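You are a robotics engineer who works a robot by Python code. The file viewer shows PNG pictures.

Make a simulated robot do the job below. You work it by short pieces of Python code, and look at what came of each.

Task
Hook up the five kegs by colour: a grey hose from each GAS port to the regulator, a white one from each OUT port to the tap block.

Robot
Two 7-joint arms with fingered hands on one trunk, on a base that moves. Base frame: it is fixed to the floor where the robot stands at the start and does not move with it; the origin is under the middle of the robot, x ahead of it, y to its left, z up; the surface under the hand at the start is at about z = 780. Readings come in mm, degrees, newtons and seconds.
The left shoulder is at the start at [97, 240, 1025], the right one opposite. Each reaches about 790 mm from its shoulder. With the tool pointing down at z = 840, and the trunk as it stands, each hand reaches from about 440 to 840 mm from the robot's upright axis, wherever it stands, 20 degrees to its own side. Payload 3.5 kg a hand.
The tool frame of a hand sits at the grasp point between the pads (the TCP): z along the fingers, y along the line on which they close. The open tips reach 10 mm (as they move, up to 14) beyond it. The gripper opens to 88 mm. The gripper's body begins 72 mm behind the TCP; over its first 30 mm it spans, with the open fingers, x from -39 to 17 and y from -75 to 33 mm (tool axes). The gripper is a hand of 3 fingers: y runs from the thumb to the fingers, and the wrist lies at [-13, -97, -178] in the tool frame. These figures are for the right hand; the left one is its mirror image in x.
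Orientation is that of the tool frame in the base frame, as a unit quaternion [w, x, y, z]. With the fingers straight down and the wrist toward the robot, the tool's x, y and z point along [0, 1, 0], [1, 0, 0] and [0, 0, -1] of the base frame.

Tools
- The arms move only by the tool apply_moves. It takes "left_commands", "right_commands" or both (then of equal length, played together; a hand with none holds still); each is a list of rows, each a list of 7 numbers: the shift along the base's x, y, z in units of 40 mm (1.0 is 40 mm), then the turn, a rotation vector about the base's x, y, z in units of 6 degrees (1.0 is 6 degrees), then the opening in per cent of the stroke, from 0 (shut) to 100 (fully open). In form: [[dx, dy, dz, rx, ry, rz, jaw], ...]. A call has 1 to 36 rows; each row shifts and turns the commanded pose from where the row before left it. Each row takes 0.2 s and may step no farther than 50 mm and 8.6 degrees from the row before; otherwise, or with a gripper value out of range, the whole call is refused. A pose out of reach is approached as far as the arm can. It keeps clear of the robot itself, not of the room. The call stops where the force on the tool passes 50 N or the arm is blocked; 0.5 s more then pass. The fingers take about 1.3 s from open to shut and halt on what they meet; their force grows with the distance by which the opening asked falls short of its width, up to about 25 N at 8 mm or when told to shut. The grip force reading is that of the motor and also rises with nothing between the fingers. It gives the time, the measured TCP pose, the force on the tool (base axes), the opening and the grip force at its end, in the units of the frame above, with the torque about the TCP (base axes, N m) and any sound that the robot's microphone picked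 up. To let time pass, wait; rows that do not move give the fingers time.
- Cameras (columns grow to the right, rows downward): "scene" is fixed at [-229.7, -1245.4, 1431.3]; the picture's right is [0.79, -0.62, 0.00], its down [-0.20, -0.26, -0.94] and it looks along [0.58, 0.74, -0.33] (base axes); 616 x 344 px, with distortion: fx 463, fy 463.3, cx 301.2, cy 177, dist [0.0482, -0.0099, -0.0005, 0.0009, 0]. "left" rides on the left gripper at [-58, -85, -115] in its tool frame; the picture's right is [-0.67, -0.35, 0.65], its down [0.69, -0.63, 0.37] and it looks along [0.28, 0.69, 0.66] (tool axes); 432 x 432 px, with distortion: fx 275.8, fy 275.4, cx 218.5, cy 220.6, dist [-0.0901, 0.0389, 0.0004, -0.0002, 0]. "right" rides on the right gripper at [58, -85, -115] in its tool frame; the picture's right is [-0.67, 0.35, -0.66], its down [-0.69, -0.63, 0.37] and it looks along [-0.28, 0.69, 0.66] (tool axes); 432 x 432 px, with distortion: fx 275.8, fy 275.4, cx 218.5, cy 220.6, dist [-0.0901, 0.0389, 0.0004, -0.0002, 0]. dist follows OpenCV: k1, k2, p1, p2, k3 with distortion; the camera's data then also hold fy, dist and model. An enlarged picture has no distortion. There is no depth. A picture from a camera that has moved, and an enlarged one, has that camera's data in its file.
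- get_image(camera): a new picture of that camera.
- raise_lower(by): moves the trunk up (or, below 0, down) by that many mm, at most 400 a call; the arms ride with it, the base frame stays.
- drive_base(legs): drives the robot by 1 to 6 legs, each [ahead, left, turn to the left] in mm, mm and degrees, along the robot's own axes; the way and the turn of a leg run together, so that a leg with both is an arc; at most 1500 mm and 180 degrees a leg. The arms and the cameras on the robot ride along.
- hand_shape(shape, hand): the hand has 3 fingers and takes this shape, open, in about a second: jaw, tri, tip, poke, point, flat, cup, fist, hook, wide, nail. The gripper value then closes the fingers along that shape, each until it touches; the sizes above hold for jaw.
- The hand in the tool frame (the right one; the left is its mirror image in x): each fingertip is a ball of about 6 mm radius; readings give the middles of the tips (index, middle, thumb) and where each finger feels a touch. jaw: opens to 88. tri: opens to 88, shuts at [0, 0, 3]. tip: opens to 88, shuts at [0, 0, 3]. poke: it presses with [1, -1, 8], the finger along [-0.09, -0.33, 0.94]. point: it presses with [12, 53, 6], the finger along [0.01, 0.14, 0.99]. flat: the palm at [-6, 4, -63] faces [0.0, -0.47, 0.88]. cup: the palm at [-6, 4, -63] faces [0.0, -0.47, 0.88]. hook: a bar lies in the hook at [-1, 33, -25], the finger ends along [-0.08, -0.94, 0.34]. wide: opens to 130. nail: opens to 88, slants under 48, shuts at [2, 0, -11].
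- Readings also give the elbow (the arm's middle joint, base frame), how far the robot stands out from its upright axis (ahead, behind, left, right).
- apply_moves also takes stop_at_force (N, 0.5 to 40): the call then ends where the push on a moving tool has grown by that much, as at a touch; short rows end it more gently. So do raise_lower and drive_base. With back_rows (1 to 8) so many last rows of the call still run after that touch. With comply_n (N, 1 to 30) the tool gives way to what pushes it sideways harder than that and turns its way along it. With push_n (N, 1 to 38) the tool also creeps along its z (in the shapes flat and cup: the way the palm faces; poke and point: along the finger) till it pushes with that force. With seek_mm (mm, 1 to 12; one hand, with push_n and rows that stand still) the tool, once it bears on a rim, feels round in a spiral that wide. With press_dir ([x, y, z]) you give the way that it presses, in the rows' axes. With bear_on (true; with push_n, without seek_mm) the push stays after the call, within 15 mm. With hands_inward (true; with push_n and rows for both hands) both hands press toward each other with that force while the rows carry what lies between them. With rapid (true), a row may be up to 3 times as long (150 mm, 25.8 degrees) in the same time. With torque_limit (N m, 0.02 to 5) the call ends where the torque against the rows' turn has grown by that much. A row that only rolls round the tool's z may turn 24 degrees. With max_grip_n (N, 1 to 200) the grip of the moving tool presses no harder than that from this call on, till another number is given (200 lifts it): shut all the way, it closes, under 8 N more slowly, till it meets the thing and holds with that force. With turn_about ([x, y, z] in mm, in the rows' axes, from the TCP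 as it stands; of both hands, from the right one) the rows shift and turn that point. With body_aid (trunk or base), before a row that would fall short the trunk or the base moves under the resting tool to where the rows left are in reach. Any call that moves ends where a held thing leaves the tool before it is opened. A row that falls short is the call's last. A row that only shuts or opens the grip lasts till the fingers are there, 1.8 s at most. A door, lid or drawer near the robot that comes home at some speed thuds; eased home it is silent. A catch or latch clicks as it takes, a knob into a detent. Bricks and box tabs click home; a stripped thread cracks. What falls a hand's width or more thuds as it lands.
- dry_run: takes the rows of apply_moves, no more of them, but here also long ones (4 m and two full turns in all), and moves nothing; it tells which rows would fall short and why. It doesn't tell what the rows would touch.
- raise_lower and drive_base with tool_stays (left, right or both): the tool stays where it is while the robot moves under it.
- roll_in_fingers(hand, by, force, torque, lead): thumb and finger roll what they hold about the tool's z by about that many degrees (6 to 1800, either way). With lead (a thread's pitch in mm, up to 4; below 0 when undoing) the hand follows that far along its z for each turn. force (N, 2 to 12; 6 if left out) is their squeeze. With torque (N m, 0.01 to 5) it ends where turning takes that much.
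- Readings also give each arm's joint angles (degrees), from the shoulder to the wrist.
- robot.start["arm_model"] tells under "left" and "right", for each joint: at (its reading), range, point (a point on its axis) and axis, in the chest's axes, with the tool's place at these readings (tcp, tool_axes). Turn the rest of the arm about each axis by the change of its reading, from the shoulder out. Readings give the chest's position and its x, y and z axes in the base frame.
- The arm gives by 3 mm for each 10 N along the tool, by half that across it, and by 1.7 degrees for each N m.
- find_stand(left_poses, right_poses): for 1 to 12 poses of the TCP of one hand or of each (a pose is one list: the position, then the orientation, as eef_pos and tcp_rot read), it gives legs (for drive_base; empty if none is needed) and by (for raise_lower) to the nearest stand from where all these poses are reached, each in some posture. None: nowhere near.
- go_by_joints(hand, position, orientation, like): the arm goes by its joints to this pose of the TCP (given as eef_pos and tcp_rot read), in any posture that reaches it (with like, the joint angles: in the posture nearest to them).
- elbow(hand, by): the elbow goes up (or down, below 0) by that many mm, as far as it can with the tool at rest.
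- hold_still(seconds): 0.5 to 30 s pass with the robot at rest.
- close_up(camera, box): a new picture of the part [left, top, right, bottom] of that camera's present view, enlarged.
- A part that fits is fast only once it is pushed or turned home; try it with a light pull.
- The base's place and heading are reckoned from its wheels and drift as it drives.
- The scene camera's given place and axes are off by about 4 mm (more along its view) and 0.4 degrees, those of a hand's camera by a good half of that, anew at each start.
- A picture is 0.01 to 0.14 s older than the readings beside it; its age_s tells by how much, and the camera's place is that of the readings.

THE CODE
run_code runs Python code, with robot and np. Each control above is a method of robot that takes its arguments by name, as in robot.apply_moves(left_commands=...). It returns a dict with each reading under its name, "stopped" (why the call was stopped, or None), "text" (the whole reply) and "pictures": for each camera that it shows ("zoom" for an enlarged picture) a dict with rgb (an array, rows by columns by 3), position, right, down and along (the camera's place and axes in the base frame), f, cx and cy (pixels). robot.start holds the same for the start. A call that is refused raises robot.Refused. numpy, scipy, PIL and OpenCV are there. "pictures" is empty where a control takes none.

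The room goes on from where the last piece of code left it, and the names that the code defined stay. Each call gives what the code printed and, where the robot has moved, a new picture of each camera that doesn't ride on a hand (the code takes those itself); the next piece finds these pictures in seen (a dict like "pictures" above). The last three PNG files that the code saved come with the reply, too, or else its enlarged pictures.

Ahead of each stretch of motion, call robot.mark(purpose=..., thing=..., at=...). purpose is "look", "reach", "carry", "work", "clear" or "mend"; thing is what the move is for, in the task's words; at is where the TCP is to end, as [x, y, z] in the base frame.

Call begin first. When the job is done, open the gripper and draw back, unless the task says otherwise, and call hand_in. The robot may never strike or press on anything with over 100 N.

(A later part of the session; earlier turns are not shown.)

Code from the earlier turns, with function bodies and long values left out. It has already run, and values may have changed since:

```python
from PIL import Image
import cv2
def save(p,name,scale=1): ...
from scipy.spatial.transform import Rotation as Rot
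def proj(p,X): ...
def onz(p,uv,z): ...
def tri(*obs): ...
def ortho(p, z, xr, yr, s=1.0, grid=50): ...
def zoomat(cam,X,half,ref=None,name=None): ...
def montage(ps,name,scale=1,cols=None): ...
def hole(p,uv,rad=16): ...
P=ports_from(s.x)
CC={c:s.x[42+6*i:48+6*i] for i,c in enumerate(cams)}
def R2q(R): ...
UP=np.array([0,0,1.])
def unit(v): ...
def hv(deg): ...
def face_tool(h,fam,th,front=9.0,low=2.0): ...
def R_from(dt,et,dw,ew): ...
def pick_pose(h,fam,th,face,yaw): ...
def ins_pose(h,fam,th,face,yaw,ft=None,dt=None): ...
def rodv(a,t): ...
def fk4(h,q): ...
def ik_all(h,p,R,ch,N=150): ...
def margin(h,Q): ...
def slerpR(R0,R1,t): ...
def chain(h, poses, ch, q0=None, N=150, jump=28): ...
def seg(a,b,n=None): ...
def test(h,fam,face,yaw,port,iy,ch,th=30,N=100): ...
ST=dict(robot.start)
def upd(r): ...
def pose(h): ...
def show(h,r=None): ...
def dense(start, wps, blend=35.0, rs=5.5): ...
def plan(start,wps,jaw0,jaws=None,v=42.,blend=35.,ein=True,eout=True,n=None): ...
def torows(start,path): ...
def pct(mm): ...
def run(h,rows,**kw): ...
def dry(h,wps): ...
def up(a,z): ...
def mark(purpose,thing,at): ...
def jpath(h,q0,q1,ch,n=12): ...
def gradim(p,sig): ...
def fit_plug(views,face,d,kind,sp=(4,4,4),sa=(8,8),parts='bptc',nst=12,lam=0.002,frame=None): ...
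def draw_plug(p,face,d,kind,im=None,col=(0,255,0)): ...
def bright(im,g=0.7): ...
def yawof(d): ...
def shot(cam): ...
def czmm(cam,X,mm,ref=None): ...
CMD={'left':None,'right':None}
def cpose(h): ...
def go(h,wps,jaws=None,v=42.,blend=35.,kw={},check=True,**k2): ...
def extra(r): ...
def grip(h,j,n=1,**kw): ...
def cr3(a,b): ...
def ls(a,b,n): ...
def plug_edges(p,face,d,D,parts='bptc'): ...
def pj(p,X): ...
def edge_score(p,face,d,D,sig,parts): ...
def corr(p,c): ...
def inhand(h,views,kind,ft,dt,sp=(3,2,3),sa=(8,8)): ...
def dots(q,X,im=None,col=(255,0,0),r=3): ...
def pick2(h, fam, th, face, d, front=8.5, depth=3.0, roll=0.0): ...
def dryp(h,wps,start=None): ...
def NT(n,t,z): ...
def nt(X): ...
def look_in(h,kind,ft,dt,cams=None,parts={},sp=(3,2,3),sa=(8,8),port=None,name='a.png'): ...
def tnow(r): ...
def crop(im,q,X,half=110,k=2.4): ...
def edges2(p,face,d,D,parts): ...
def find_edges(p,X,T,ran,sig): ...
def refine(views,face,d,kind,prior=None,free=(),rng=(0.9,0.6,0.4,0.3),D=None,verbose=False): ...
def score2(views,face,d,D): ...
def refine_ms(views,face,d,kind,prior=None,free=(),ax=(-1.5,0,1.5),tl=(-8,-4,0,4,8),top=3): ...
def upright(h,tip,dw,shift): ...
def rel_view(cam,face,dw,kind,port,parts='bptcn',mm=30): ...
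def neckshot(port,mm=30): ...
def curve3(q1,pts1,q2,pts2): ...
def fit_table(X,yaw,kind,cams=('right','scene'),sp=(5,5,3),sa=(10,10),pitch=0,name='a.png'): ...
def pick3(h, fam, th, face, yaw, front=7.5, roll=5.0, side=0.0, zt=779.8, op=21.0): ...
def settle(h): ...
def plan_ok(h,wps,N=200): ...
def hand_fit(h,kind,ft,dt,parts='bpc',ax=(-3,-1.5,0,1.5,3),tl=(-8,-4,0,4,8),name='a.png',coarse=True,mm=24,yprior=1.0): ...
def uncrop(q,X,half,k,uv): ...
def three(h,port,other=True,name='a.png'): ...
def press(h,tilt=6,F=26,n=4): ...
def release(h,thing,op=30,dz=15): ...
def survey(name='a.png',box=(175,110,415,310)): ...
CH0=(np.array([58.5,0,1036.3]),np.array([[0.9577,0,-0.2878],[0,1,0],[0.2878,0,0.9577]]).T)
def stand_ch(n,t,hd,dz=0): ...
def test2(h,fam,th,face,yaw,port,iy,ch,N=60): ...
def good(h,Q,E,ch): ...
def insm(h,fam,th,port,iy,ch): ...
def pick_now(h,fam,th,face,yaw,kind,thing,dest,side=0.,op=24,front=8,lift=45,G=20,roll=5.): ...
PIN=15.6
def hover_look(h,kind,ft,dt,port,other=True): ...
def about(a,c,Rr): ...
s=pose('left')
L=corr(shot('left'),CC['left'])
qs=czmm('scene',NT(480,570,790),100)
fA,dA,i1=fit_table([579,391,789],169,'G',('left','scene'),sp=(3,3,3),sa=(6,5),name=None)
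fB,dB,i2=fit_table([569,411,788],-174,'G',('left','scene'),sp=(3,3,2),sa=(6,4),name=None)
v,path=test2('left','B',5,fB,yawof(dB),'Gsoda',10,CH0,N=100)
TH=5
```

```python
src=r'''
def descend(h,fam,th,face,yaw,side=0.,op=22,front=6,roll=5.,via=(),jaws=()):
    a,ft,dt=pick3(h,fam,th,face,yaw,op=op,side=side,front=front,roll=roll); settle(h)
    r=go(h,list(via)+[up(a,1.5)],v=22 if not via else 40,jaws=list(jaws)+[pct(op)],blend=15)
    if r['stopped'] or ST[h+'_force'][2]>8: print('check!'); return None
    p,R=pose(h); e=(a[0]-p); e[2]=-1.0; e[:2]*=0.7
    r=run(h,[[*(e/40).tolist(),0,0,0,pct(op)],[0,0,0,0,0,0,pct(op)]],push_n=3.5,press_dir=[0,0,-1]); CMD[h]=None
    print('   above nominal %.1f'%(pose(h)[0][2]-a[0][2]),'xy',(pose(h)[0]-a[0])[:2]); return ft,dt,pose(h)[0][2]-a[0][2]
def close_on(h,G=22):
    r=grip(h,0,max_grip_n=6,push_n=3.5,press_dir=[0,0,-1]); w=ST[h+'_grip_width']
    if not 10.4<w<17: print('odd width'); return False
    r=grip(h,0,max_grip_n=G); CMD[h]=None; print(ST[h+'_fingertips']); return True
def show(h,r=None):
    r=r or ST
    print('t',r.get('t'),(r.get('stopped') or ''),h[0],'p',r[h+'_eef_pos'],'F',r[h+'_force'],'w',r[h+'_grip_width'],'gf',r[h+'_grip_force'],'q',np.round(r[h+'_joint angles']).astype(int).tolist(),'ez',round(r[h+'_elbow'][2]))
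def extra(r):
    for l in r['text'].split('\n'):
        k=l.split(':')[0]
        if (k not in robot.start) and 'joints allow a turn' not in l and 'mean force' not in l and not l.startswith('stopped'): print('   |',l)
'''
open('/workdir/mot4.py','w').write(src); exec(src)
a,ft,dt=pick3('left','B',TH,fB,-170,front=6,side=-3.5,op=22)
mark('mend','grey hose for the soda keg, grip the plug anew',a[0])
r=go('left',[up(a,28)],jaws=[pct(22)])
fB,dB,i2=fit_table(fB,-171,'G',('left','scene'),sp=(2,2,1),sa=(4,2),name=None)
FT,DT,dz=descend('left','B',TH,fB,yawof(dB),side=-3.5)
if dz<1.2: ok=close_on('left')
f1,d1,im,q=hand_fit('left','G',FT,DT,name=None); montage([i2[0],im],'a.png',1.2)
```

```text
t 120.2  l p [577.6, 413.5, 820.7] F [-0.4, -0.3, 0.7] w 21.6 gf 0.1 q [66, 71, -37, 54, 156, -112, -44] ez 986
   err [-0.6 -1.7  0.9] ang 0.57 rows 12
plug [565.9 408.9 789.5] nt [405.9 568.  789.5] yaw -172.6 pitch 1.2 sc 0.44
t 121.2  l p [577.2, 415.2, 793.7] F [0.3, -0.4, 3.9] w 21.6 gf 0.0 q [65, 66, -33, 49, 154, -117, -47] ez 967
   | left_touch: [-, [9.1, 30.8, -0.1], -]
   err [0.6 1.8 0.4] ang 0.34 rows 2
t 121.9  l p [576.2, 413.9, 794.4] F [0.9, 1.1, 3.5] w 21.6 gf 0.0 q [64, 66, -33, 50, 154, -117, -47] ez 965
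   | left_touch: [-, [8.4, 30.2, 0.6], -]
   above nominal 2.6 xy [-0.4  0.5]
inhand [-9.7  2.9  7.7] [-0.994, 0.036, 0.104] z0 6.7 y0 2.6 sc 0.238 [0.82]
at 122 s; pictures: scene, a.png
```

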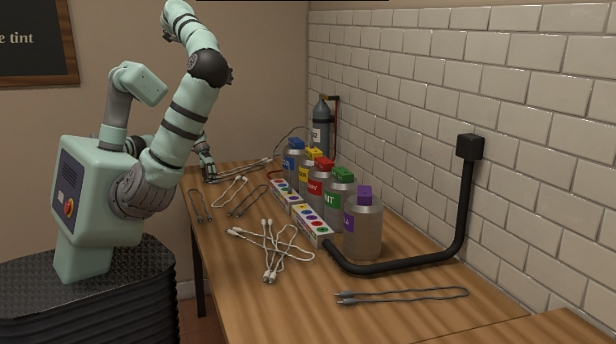

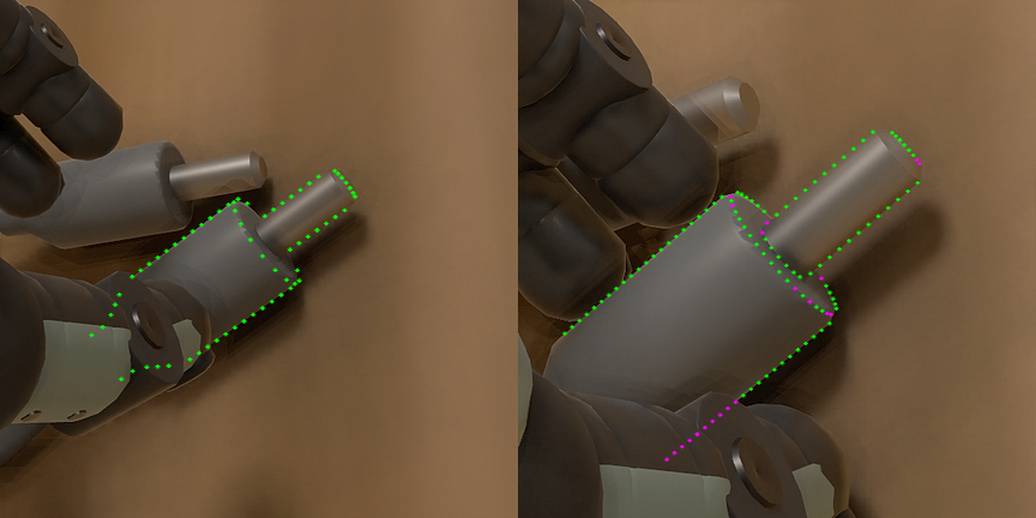

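```python
p,R=pose('left'); z0=p[2]-dz; sh=-R[:,1]*4.5+R[:,0]*1.3; sh[2]=0
r=run('left',[[*(sh/80).tolist(),0,0,0,pct(22)]]*2+[[0,0,0,0,0,0,pct(22)]]*2,push_n=3.5,press_dir=[0,0,-1]); CMD['left']=None
dz=pose('left')[0][2]-z0; print(dz)
if dz<1.2: ok=close_on('left')
f1,d1,im,q=hand_fit('left','G',FT,DT)
```

```text
t 123.2  l p [577.1, 418.4, 792.1] F [-0.5, 0.1, 2.1] w 21.2 gf 0.2 q [65, 66, -33, 48, 153, -118, -48] ez 970
   | left_touch: [-, -, [2.6, -20.8, 9.3]]
0.25296364909411295
t 124.9  l p [578.1, 418.0, 790.9] F [-0.2, 1.9, 3.8] w 12.3 gf 6.4 q [65, 66, -33, 48, 153, -118, -48] ez 966
   | left_touch: [[-5.2, 5.8, 3.8], [10.0, 7.8, 3.9], [0.0, -10.3, 4.6]]
t 125.6  l p [578.3, 417.6, 790.9] F [-1.2, -0.1, 2.2] w 10.0 gf 21.9 q [65, 66, -33, 48, 153, -118, -48] ez 966
   | left_touch: [[-12.4, 4.1, 2.0], [8.9, 8.4, 4.2], [-1.0, -10.4, 3.3]]
[[-11.4, 5.8, 1.9], [9.7, 10.9, 4.4], [0.0, -13.5, 1.9]]
inhand [-13.8  -4.5   4.1] [-0.982, -0.168, 0.087] z0 2.9 y0 -2.1 sc 0.195 [0.66]
at 126 s; pictures: scene, a.png
```

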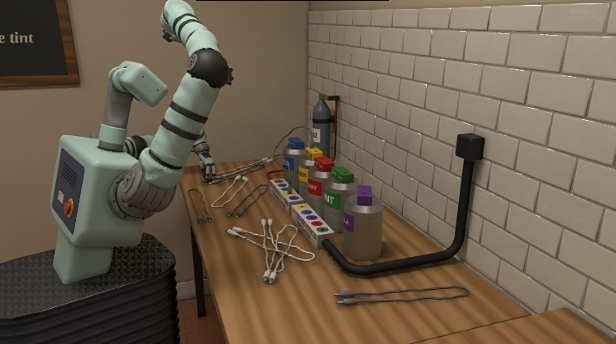

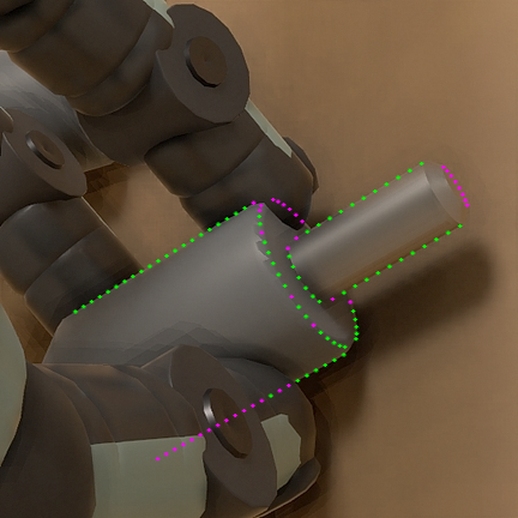

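```python
r=run('left',[[0,0,0,0,0,0,pct(20)]]); print(ST['left_fingertips'])
f1,d1,im,q=hand_fit('left','G',np.array([-13,0,4.]),unit([-1,-0.1,0.09]))
```

```text
t 127.0  l p [577.6, 417.5, 790.1] F [0.0, -0.6, 4.3] w 21.2 gf 0.1 q [65, 66, -33, 48, 153, -118, -48] ez 966
   | left_touch: [-, -, [-0.3, -18.0, 8.7]]
[[-10.8, 14.5, 2.7], [8.9, 16.7, 4.1], [-0.6, -16.4, 1.6]]
inhand [-13.4  -1.5   3.4] [-0.992, -0.077, 0.1] z0 2.1 y0 -0.5 sc 0.228 [0.78]
at 127 s; pictures: scene, a.png
```

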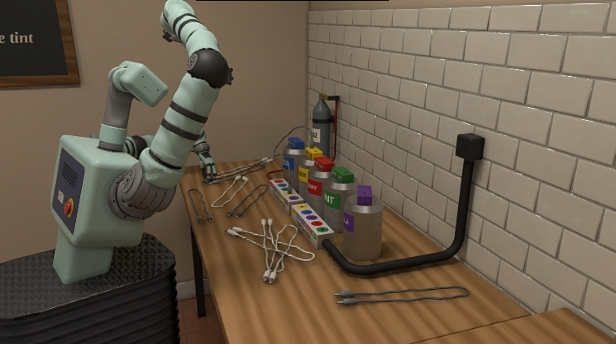

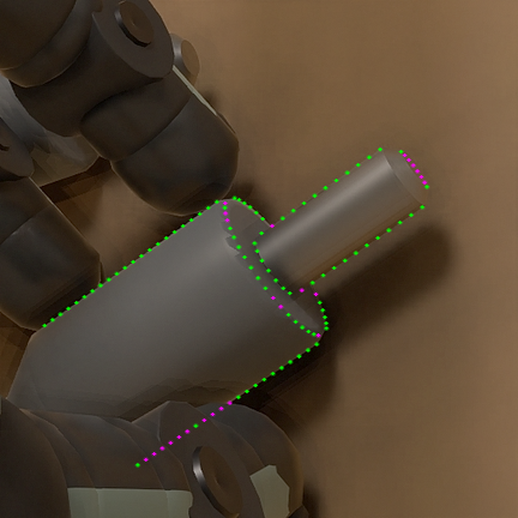

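```python
p,R=pose('left'); q3=czmm('scene',p,30); q1=czmm('left',p+R@[0,15,-10],50)
montage([bright(crop(q3['rgb'],q3,p,72,6),0.6),bright(q1['rgb'],0.6)],'a.png',1.0)
```

```text
at 127 s; pictures: a.png
```

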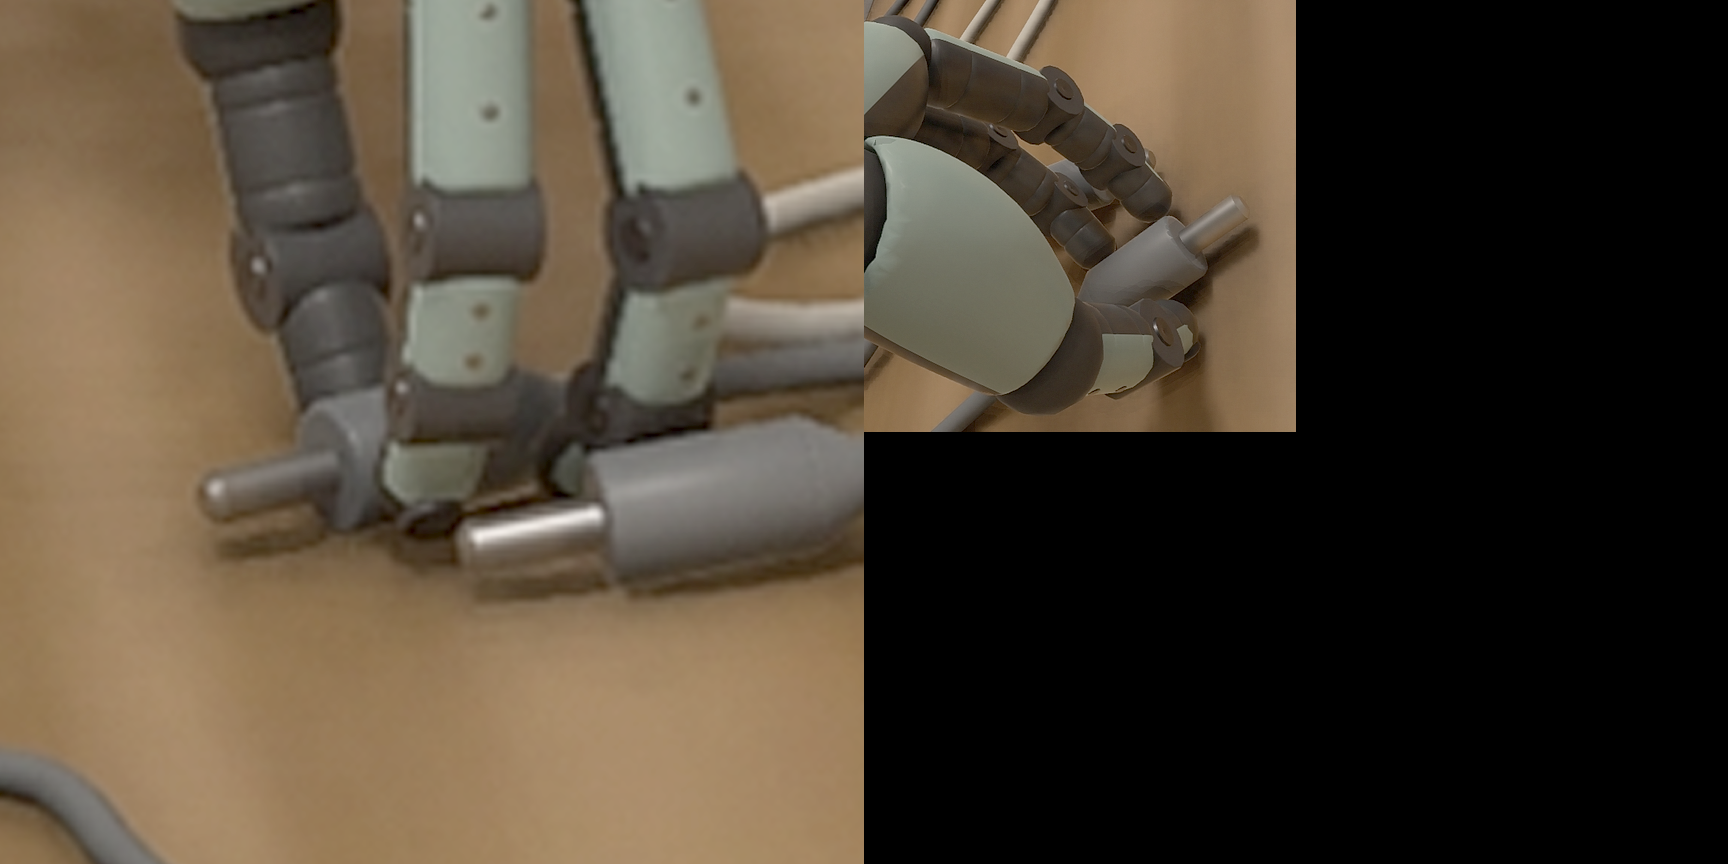

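```python
p,R=pose('left'); fB=p+R@f1; dB=R@d1; print(fB,yawof(dB))
a,FT,DT=pick3('left','B',TH,fB,yawof(dB)-1,front=7,op=21,side=-1); CMD['left']=None
r=go('left',[up(a,4)],jaws=[pct(22)],n=2); print(ST['left_fingertips'])
```

```text
[563.9 417.1 787.8] -177.2470075161785
t 128.4  l p [575.9, 418.4, 794.1] F [-0.3, 0.7, -0.2] w 22.5 gf 0.1 q [67, 64, -34, 45, 156, -124, -49] ez 972
   err [-0.2  0.3 -1.7] ang 0.24 rows 2
[[-4.9, 16.4, 3.2], [9.2, 16.0, 3.2], [0.1, -18.5, 2.9]]
at 128 s; pictures: scene
```

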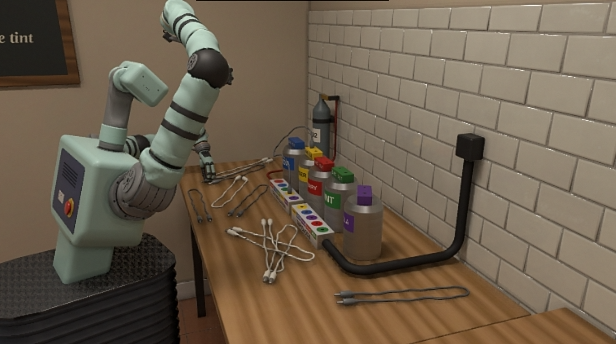

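```python
r=run('left',[[0,0,-2/40,0,0,0,pct(22)],[0,0,0,0,0,0,pct(22)]],push_n=3,press_dir=[0,0,-1]); CMD['left']=None; print(pose('left')[0]-a[0])
r=grip('left',0,max_grip_n=6,push_n=2.5,press_dir=[0,0,-1]); print(ST['left_fingertips'])
r=run('left',[[0,0,1/40,0,0,0,0],[0,0,1/40,0,0,0,0],[0,0,0,0,0,0,0]],max_grip_n=18); print(ST['left_fingertips'])
f1,d1,im,q=hand_fit('left','G',FT,DT)
```

```text
t 129.3  l p [576.0, 417.5, 792.3] F [-0.2, 0.0, 1.3] w 22.6 gf 0.0 q [67, 64, -34, 45, 156, -124, -49] ez 970
   | left_touch: [-, [8.5, 32.6, 0.1], [-1.0, -20.4, 9.9]]
[-0.1 -0.6  0.5]
t 130.8  l p [575.5, 418.1, 791.9] F [0.1, -0.7, 1.7] w 10.3 gf 6.0 q [67, 64, -34, 45, 156, -124, -49] ez 969
   | left_touch: [[-4.4, 8.3, 3.4], [8.9, 5.3, 3.4], [-0.2, -9.7, 4.2]]
[[-5.2, 12.1, 3.0], [8.7, 11.9, 3.8], [-1.0, -12.3, 1.9]]
t 131.6  l p [576.0, 418.8, 792.2] F [-0.1, -0.1, 0.5] w 9.2 gf 17.7 q [66, 63, -30, 44, 154, -126, -47] ez 962
   | left_touch: [[-5.1, 8.2, 3.2], [8.8, 7.2, 4.1], [0.2, -6.8, 1.7]]
[[-5.3, 11.0, 2.7], [9.6, 10.4, 4.0], [-0.5, -10.6, 2.4]]
inhand [-12.7   2.    4.7] [-0.989, 0.105, 0.101] z0 3.4 y0 0.7 sc 0.218 [0.75]
at 132 s; pictures: scene, a.png
```

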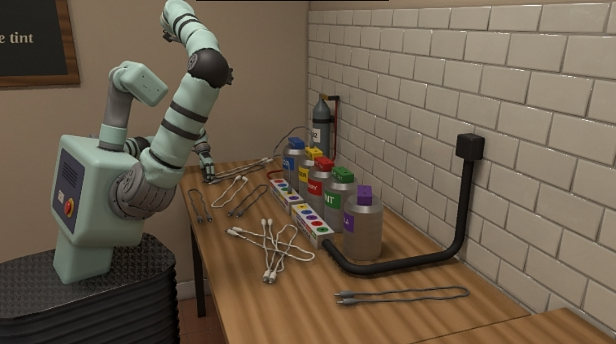

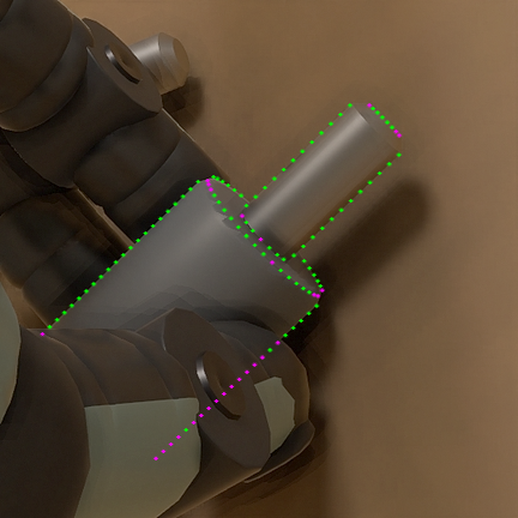

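```python
q3=czmm('scene',[585,388,789],35); fA,dA,sc=fit_plug([q3],[583,386,788],unit(hv(165)-0.12*UP),'G',sp=(3,4,0.5),sa=(8,4)); print(fA,yawof(dA),sc); save({'rgb':bright(draw_plug(q3,fA,dA,'G'))},'a.png',1.3)
for st in ((0,0,18.6),(10,100,18),(10,200,18),(10,200,5),(10,300,18),(10,300,5),(10,380,10),(10,450,0),(10,450,-15)):
    ch=stand_ch(*st); o=[]
    for h in ('left','right'):
        for port,th in (('Rsoda',12),('Gsoda',5)):
            v=[round(test2(h,'B',th,fA,168,port,-18.6+dy,ch,N=60)[0]) for dy in (-20,0,20)]
            if max(v)>0: o.append('%s %s %s'%(h[0],port,v))
    print(st,o)
```

```text
[581.3 384.7 787.7] 165.7200391829746 0.5237271296103053
(0, 0, 18.6) ['l Gsoda [-50, -50, 15]']
(10, 100, 18) ['l Rsoda [30, 30, 21]', 'l Gsoda [-50, 30, 30]']
(10, 200, 18) ['l Rsoda [30, 30, 17]', 'l Gsoda [30, 30, 21]', 'r Rsoda [30, 30, 30]', 'r Gsoda [30, 30, 30]']
(10, 200, 5) ['l Rsoda [30, 16, 8]', 'l Gsoda [30, 30, 14]', 'r Gsoda [11, 11, 11]']
(10, 300, 18) ['l Rsoda [30, 28, 22]', 'l Gsoda [30, 30, 29]', 'r Rsoda [20, 18, 22]', 'r Gsoda [30, 30, 30]']
(10, 300, 5) ['l Rsoda [30, 20, 20]', 'l Gsoda [30, 30, 26]', 'r Rsoda [30, 30, 30]', 'r Gsoda [30, 30, 30]']
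(10, 380, 10) ['l Rsoda [30, 30, 30]', 'l Gsoda [30, 30, 30]', 'r Rsoda [19, 19, 25]', 'r Gsoda [30, 30, 30]']
(10, 450, 0) ['l Rsoda [20, 14, -9]', 'l Gsoda [18, 10, 3]', 'r Rsoda [23, 25, 30]', 'r Gsoda [30, 30, 30]']
(10, 450, -15) ['l Gsoda [9, -4, -9]', 'r Rsoda [30, 30, 30]', 'r Gsoda [30, 30, 30]']
at 132 s; pictures: a.png
```

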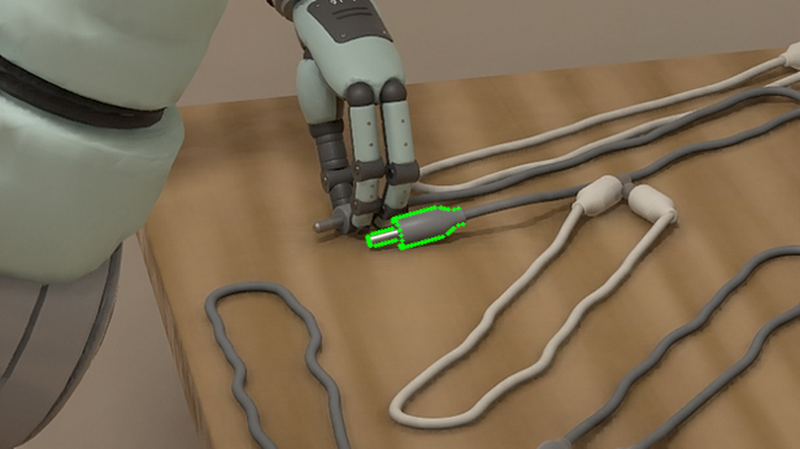

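```python
s=pose('left'); CMD['left']=None
mark('mend','grey hose for the soda keg, change to the twin plug',[595,382,842])
r=go('left',[up(s,4),up(s,52)],jaws=[pct(21),pct(22)],v=22,blend=4)
d_=NT(5,170,0)
r=upd(robot.drive_base(legs=[[float(d_[0]),float(d_[1]),0]],tool_stays='left')); show('left'); extra(r); print(ST['robot x, y, heading'],ST['chest position']); CMD['left']=None
def reg(cam,keys,ref=None):
    ref=ref or shot(cam); out={}; ims=[]
    for k in keys:
        q=czmm(cam,P[k],10,ref); uv=proj(q,P[k][None])[0]; g=np.asarray(q['rgb']).max(-1).astype(float); ppm=q['f']/np.linalg.norm(P[k]-q['position'])
        gs=cv2.GaussianBlur(g,(0,0),1.5*ppm); yy,xx=np.mgrid[:g.shape[0],:g.shape[1]]; gs[np.hypot(xx-uv[0],yy-uv[1])>9*ppm]=999
        v,u=np.unravel_index(gs.argmin(),gs.shape); hh=hole(q,(u,v),int(7.5*ppm)); out[k]=(q,hh); print(k,onz(q,hh,P[k][2])-P[k])
        im=dots(q,P[k],r=1); cv2.circle(im,(int(hh[0]),int(hh[1])),1,(0,255,0),-1); ims.append(crop(im,q,P[k],40,2))
    montage(ims,'b.png',1); return out
o=reg('right',['Rcherry','Rsoda','Rmint','Rvanilla','Tginger','Gsoda','Osoda','Oginger'])
save(shot('right'),'a.png',1.3)
```

```text
t 132.9  l p [575.4, 417.4, 844.7] F [-0.1, 0.3, 0.8] w 22.5 gf 0.0 q [70, 67, -31, 48, 160, -131, -39] ez 987
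   err [-0.6 -1.4  0.5] ang 0.11 rows 4
t 136.7  l p [573.1, 409.9, 843.6] F [0.8, 0.5, 0.2] w 22.8 gf 0.0 q [56, 69, -26, 94, 145, -100, -24] ez 954
[58.9, 152.9, -0.2] [119.9, 155.0, 1031.7]
Rcherry [-0.7 -2.9  0. ]
Rsoda [-0.6 -2.9  0. ]
Rmint [-0.6 -2.9  0. ]
Rvanilla [-0.5 -2.9  0. ]
Tginger [3.  7.8 0. ]
Gsoda [-0.7 -2.8  0. ]
Osoda [-0.6 -2.8  0. ]
Oginger [10.1  2.3  0. ]
at 137 s; pictures: scene, b.png, a.png
```

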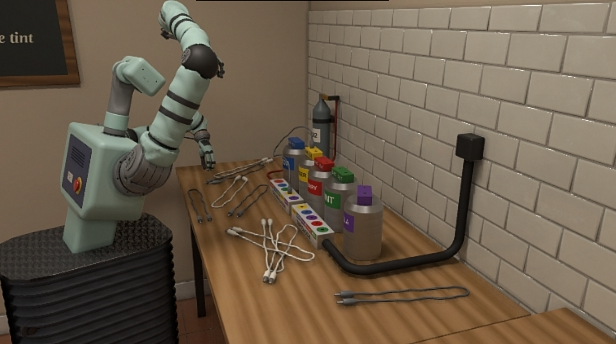

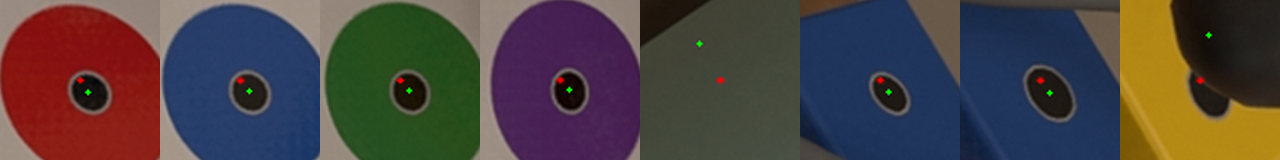

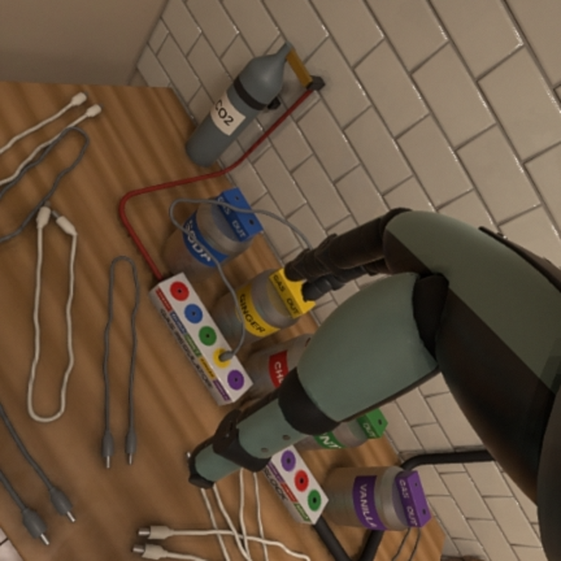

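```python
P0={k:v.copy() for k,v in P.items()}; FR=dict(R=np.eye(3),t=np.zeros(3))
def setframe(t,ang=0.,c=(700,0,0)):
    Rz=Rot.from_euler('z',ang,degrees=True).as_matrix(); c=np.array(c,float); FR['R']=Rz; FR['t']=c-Rz@c+np.asarray(t,float)
    for k in P0: P[k]=Rz@P0[k]+FR['t']
def cor(p,cam):
    q=corr(p,CC[cam])
    if cam=='scene':
        q['position']=FR['R']@q['position']+FR['t']
        for k in ('right','down','along'): q[k]=FR['R']@q[k]
    return q
def cz(cam,X,half,ref=None): return cor(zoomat(cam,X,half,ref),cam)
def survey(name='a.png',box=(175,110,415,310)):
    q=cor(robot.close_up(camera='scene',box=list(box))['pictures']['zoom'],'scene'); save({'rgb':bright(q['rgb'],0.85)},name,1.6); return q
setframe([-0.6,-2.9,0])
fA,dA,ims=fit_table([581,385,788],166,'G',('left','scene'),sp=(4,5,2),sa=(8,4),pitch=-8)
def pick3(h,fam,th,face,yaw,front=7,roll=5.,side=0.,zt=779.8,op=21.,pitch=0.):
    d=unit(hv(yaw)+UP*np.tan(np.radians(pitch)))
    for sg in (1,-1):
        a,ft,dt=pick2(h,fam,th,face,d,front=front,depth=2.5,roll=sg*roll)
        if a[1][2,1]>=0: best=(a,ft,dt)
    (p,R),ft,dt=best; m=1 if h=='right' else -1; y=op/2+6.2
    T=np.array([[5*m,y,3],[-9*m,y,3],[0,-y,2.8]]); low=(T@R[2]).min()-7.4*abs(R[2,2])-4.9*abs(R[2,0])
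    p=p.copy(); p[2]=zt-low
    yh=unit(np.r_[R[:2,1],0]); p=p+yh*(side+0.7); ft=R.T@(np.asarray(face,float)-p); ft[1]=0
    return (p,R),ft,dt
TH=12; PIT=np.degrees(np.arcsin(dA[2]))
a,FT,DT=pick3('left','B',TH,fA,yawof(dA),pitch=PIT,roll=3); print(a[0],FT)
b=ins_pose('left','B',TH,P['Rsoda']+[0,0,10],-12,FT,DT)
path=plan_ok('left',[up(a,40),a,up(a,70),up(b,40),b]); dryp('left',[up(a,40),a,up(a,70),up(b,40),b])
```

```text
plug [579.3 379.  788.7] nt [428.2 544.  788.7] yaw 165.7 pitch -0.0 sc 0.42
[591.3 375.4 792. ] [-11.6   0.    5.7]
chain 5.741853741696758 [ 69.  32. -52.  93.  25. -27. -35. 427. 467. 877.]
v 42 16 every row is in reach
left fingertips at the last pose, as now bent (base frame): [[718.0, 72.0, 848.0], [721.0, 71.0, 862.0], [726.0, 106.0, 853.0]]
at 137 s; pictures: scene, a.png
```

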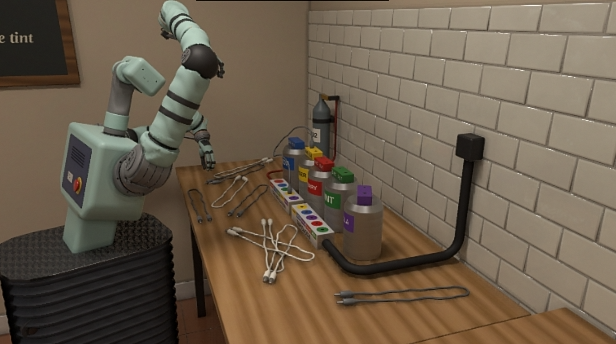

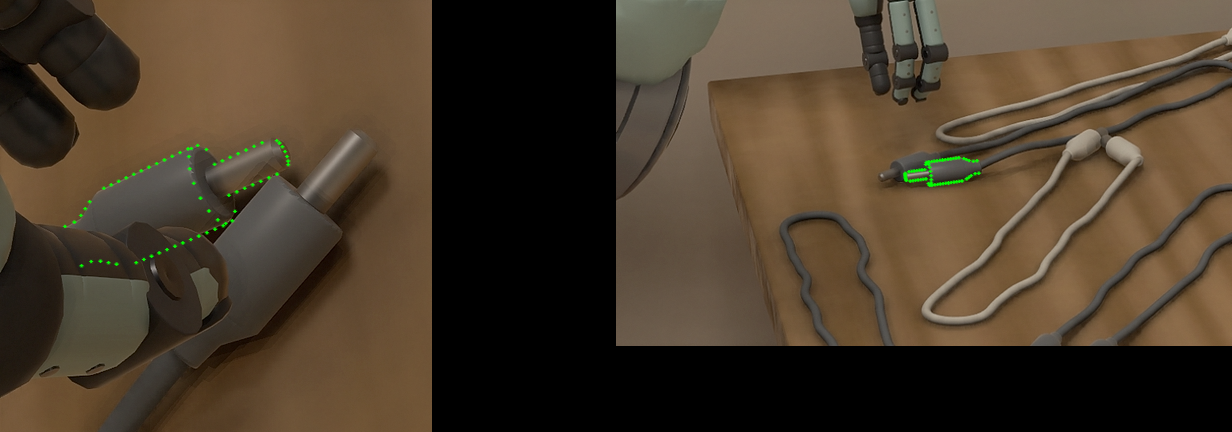

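```python
a,FT,DT=pick3('left','B',TH,fA,166,side=3,op=22)
mark('reach','grey hose for the soda keg, first plug',a[0])
r=go('left',[up(a,32)],jaws=[pct(22)])
fA,dA,i1=fit_table(fA,166,'G',('left','scene'),sp=(3,3,2),sa=(6,6),pitch=-4,name=None)
fB,dB,i2=fit_table([563,398,788],-165,'G',('left','scene'),sp=(5,5,1.5),sa=(10,3),name=None)
montage([i1[0],i2[0],i1[1]],'a.png',1)
def gapto(fA,dA,fB,dB):
    c=fA-12*dA; v=c-fB; v=v-dB*(v@dB); return np.linalg.norm(v[:2])
print('spacing',gapto(fA,dA,fB,dB))
```

```text
t 138.6  l p [592.0, 373.4, 824.5] F [0.4, 0.7, -0.1] w 22.5 gf 0.0 q [70, 57, -39, 78, 155, -119, -26] ez 954
   err [1.4 0.8 0.2] ang 0.31 rows 4
plug [580.8 379.9 788. ] nt [429.3 545.3 788. ] yaw 165.9 pitch -0.5 sc 0.39
plug [566.8 396.4 788.9] nt [410.8 556.4 788.9] yaw -165.7 pitch 1.4 sc 0.47
spacing 25.06053340176529
at 139 s; pictures: scene, a.png
```

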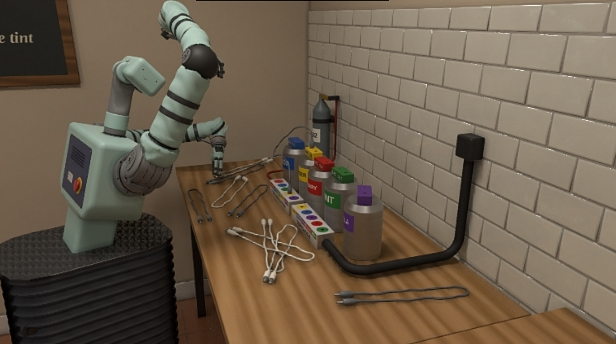

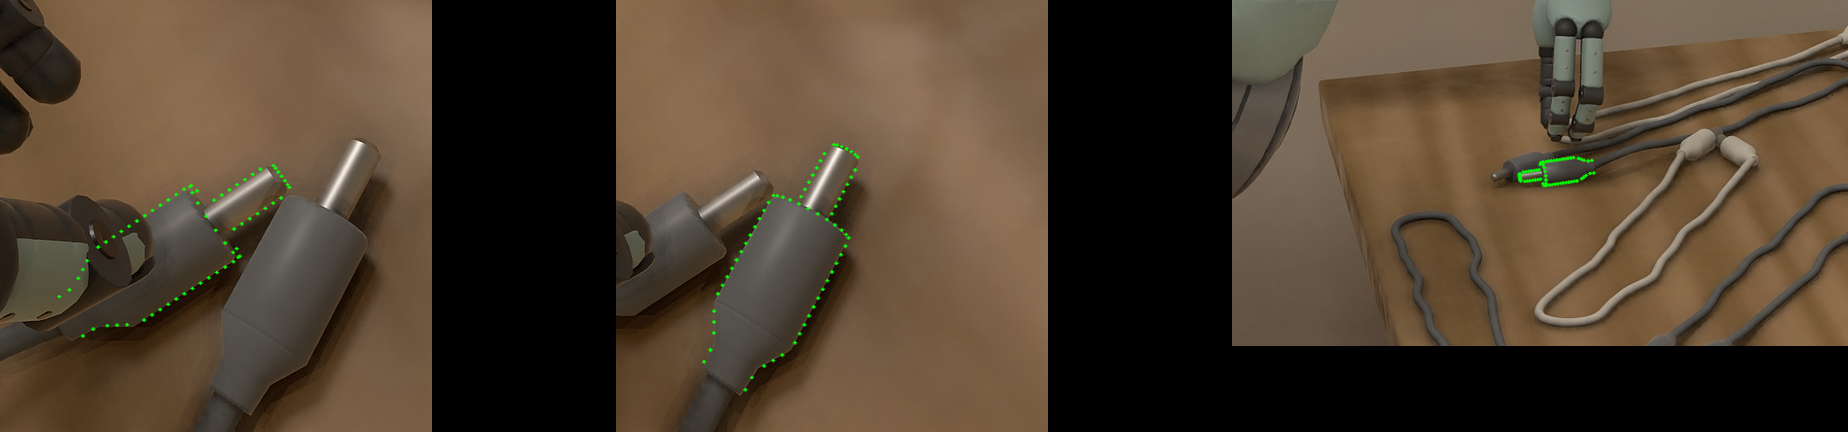

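```python
def close_on(h,G=18):
    r=grip(h,0,max_grip_n=6,push_n=2.5,press_dir=[0,0,-1]); w=ST[h+'_grip_width']; CMD[h]=None
    if not 9.8<w<17: print('odd width'); return False
    r=run(h,[[0,0,1/40,0,0,0,0],[0,0,1/40,0,0,0,0],[0,0,0,0,0,0,0]],max_grip_n=G); print(ST[h+'_fingertips']); return True
FT,DT,dz=descend('left','B',TH,fA-dA*0.8,yawof(dA),side=3,front=7)
if dz<1.3: ok=close_on('left')
f1,d1,im,q=hand_fit('left','G',FT,DT)
```

```text
t 139.4  l p [592.6, 372.6, 794.0] F [0.2, 0.2, -0.6] w 22.5 gf 0.1 q [67, 55, -38, 75, 152, -118, -29] ez 937
   err [-0.3 -0.7  0.2] ang 0.48 rows 2
t 140.3  l p [592.4, 374.0, 791.3] F [-0.2, 0.5, 3.3] w 22.6 gf 0.1 q [67, 55, -38, 75, 152, -117, -30] ez 936
   | left_touch: [-, -, [3.9, -18.7, 9.3]]
   above nominal -1.0 xy [-0.5  0.7]
t 141.4  l p [592.7, 374.1, 791.1] F [1.3, 0.5, 3.1] w 9.1 gf 6.1 q [67, 55, -38, 75, 152, -117, -30] ez 936
   | left_touch: [[-6.0, 6.7, 2.9], [8.9, 5.7, 3.3], [1.0, -9.7, 4.9]]
odd width
inhand [-11.5   0.4   5.7] [-0.971, 0.095, 0.221] z0 3.1 y0 -0.7 sc 0.225 [0.74]
at 141 s; pictures: scene, a.png
```

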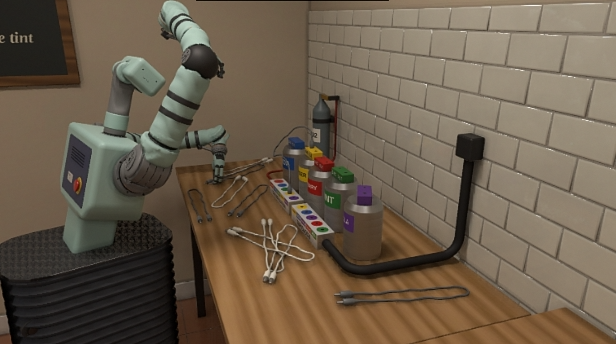

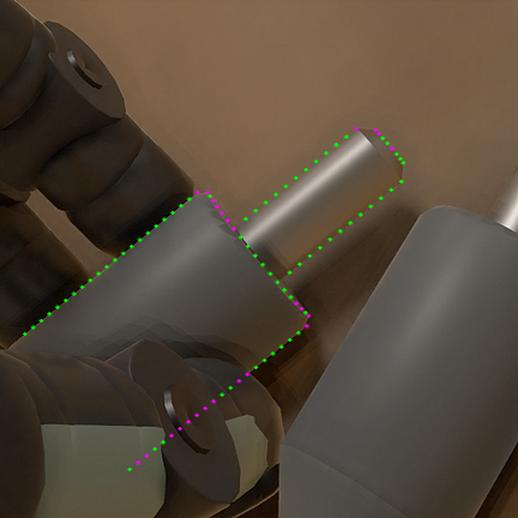

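```python
r=run('left',[[0,0,1/40,0,0,0,0],[0,0,1/40,0,0,0,0],[0,0,0,0,0,0,0]],max_grip_n=19); print(ST['left_fingertips']); CMD['left']=None
FT,DT,im,q=hand_fit('left','G',f1,d1,name=None,coarse=False)
IY=-12; OFF=np.array([0,-1.0,-0.8])
mark('carry','grey hose for the soda keg, first plug',P['Rsoda']+[0,0,12])
b=ins_pose('left','B',TH,P['Rsoda']+OFF+[0,0,PIN+12],IY,FT,DT); s=cpose('left')
m=(NT(520,410,885),slerpR(s[1],b[1],0.55)); m2=(b[0]+NT(-35,8,12),slerpR(s[1],b[1],0.93))
r=go('left',[up(s,45),m,m2,b],v=38); print(ST['left_fingertips'])
FT,DT=hover_look('left','G',FT,DT,P['Rsoda']); qs=survey('b.png',(185,110,345,225))
```

```text
t 142.4  l p [591.7, 373.9, 792.6] F [0.7, 0.2, -0.3] w 7.6 gf 19.1 q [67, 55, -38, 76, 152, -117, -29] ez 936
   | left_touch: [[-6.9, 5.0, 2.9], [8.6, 6.6, 3.0], [0.7, -8.9, 3.1]]
[[-7.2, 8.0, 3.1], [7.5, 9.3, 1.5], [1.3, -13.1, 3.6]]
inhand [-13.1   0.2   6.7] [-0.937, 0.109, 0.331] z0 2.0 y0 -1.3 sc 0.205 [0.67]
t 146.1  l p [719.3, 86.1, 872.8] F [-1.3, -0.1, -0.4] w 7.3 gf 19.1 q [64, 19, -32, 94, 50, -55, -60] ez 843
   | left_touch: [[-4.4, 7.5, 3.2], [8.4, 4.3, 3.1], [-0.8, -7.7, 2.6]]
   err [ 0.  -0.5  0.7] ang 0.39 rows 15
[[-4.1, 9.8, 2.9], [8.9, 9.2, 3.5], [-0.4, -11.9, 2.4]]
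inhand [-11.2   1.8   8.3] [-0.935, 0.204, 0.29] z0 4.8 y0 -0.6 sc 0.177 [0.62]
tip-port [ 1.  -5.  13.1] [-0.052, -0.083, -0.995]
at 150 s; pictures: scene, a.png, b.png
```

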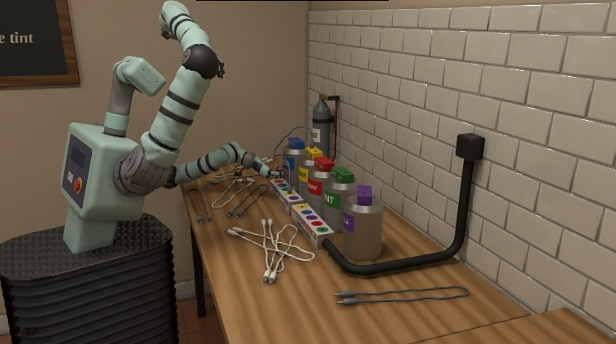

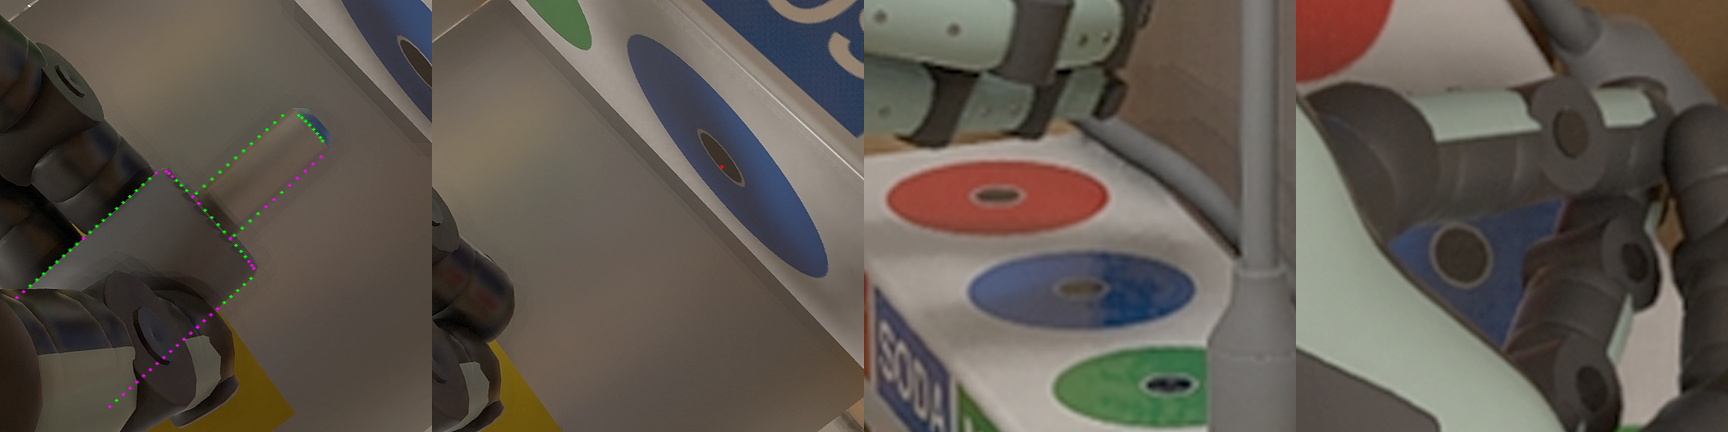

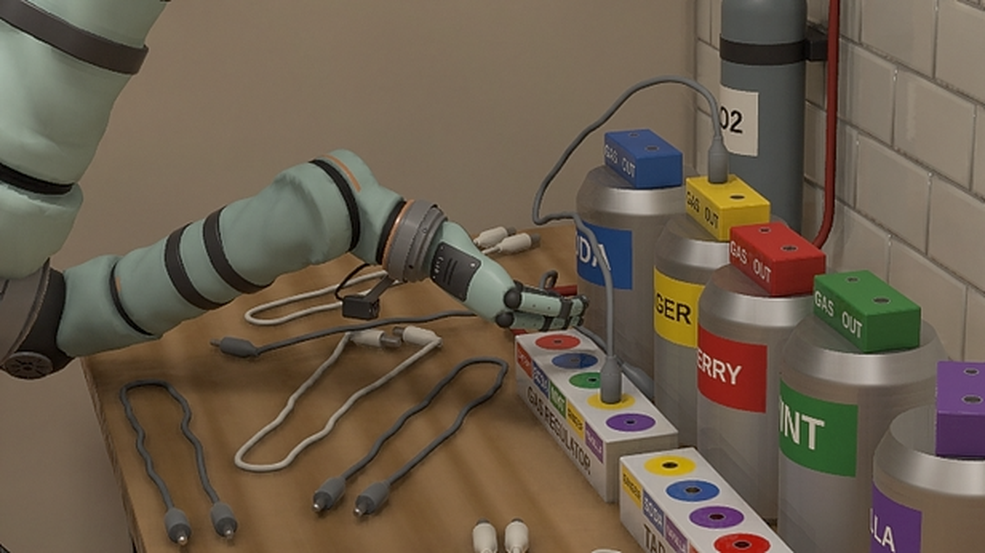

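```python
print(nt(np.array(ST['left_elbow'])))
Rr=shot('right'); q2=czmm('right',NT(680,330,820),110,Rr); q3=czmm('scene',NT(680,330,830),70); q4=czmm('right',NT(580,500,790),230,Rr)
montage([bright(q2['rgb']),bright(q4['rgb']),bright(q3['rgb'])],'a.png',1.25); save({'rgb':bright(shot('left')['rgb'])},'b.png',1.3)
```

```text
[256.8 523.7 843.1]
at 150 s; pictures: b.png
```

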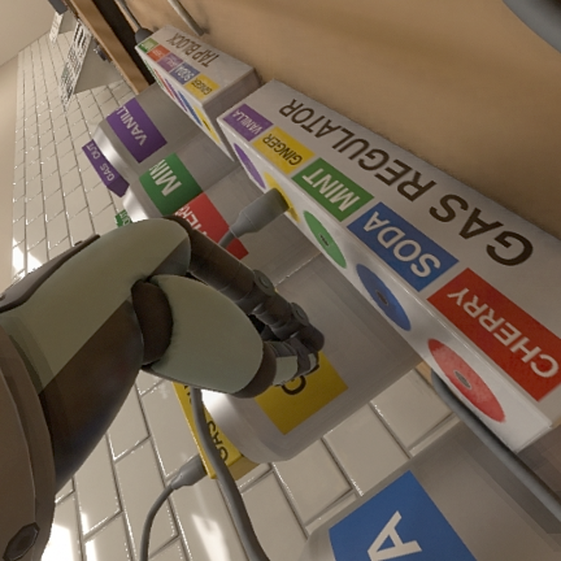

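View /workdir/runs/start0/a.png

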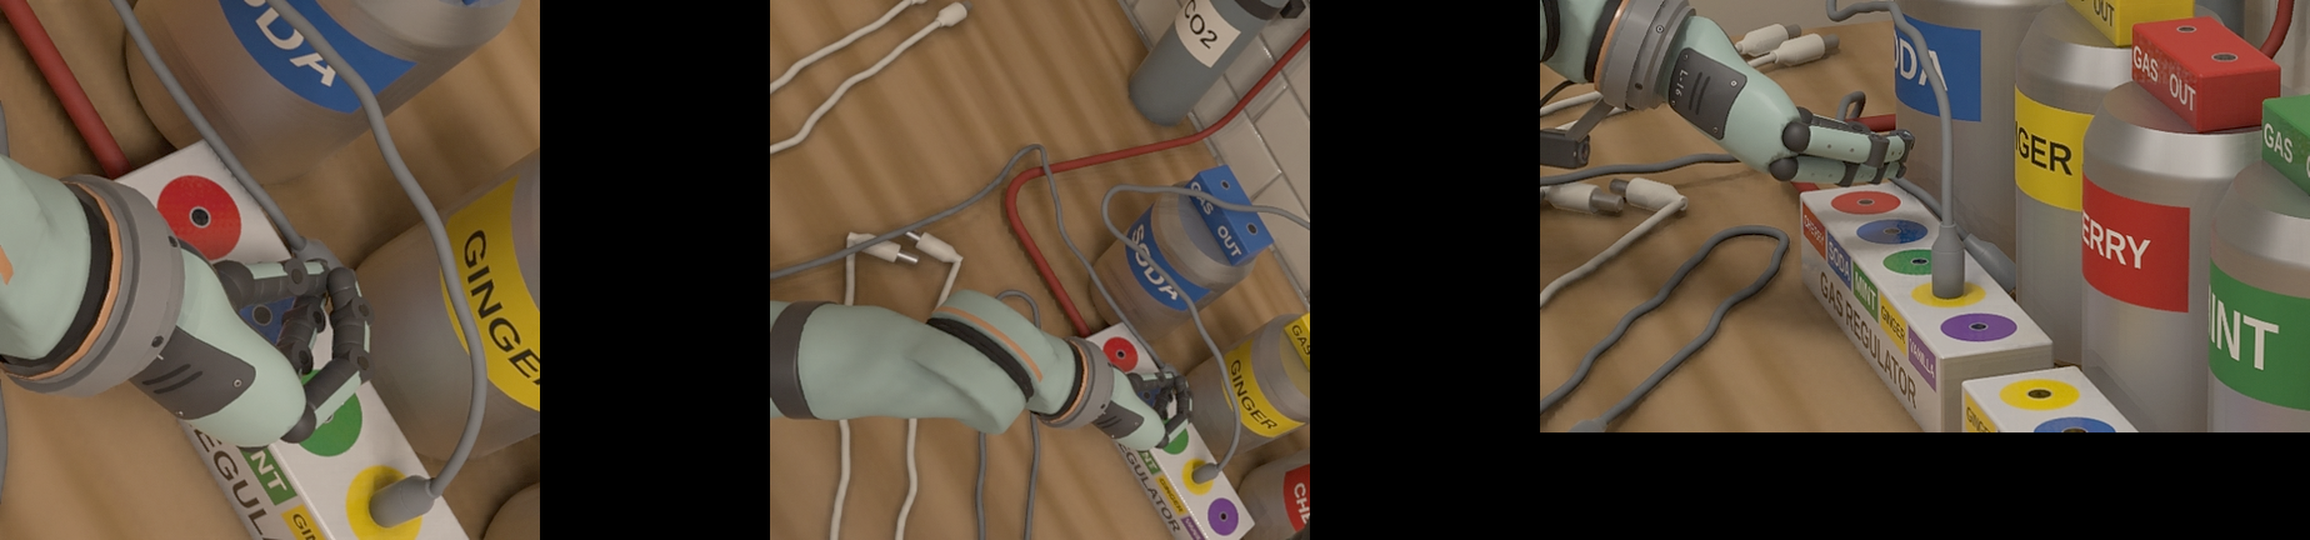

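```python
Ll=cor(shot('left'),'left')
p1=np.array([(115,5),(150,65),(200,135),(250,190),(280,222),(303,247)])/1.25
pl=np.array([(432,368),(445,385),(470,410),(500,440),(530,470),(560,500)])/1.3
ps=(np.array([(1850,95),(1870,150),(1900,182),(1935,208),(1968,238),(2012,280)])-[1540,0])/1.25
for u,o,o2 in zip(p1,curve3(q2,p1,Ll,pl),curve3(q2,p1,q3,ps)): print([x.tolist() for x in o],[x.tolist() for x in o2])
print('apex',nt(tri((q4,np.array([1037-770,147])/1.25),(q3,np.array([1850-1540,93])/1.25))[0]))
fB,dB,ims=fit_table([566,397,788],-165,'G',('scene',),sp=(8,8,0.3),sa=(15,1))
```

```text
[] []
[] []
[[675.0, 389.0, 831.0]] [[665.0, 386.0, 848.0]]
[[682.0, 360.0, 830.0]] [[655.0, 356.0, 868.0], [677.0, 359.0, 837.0]]
[[687.0, 342.0, 829.0]] [[645.0, 339.0, 886.0], [646.0, 339.0, 884.0], [685.0, 342.0, 832.0]]
[] [[639.0, 326.0, 898.0], [640.0, 326.0, 896.0], [695.0, 329.0, 822.0]]
apex [713.8 586.5 814.1]
plug [581.5 385.6 787.8] nt [428.1 550.9 787.8] yaw 177.1 pitch -0.3 sc 0.26
at 150 s; pictures: a.png
```

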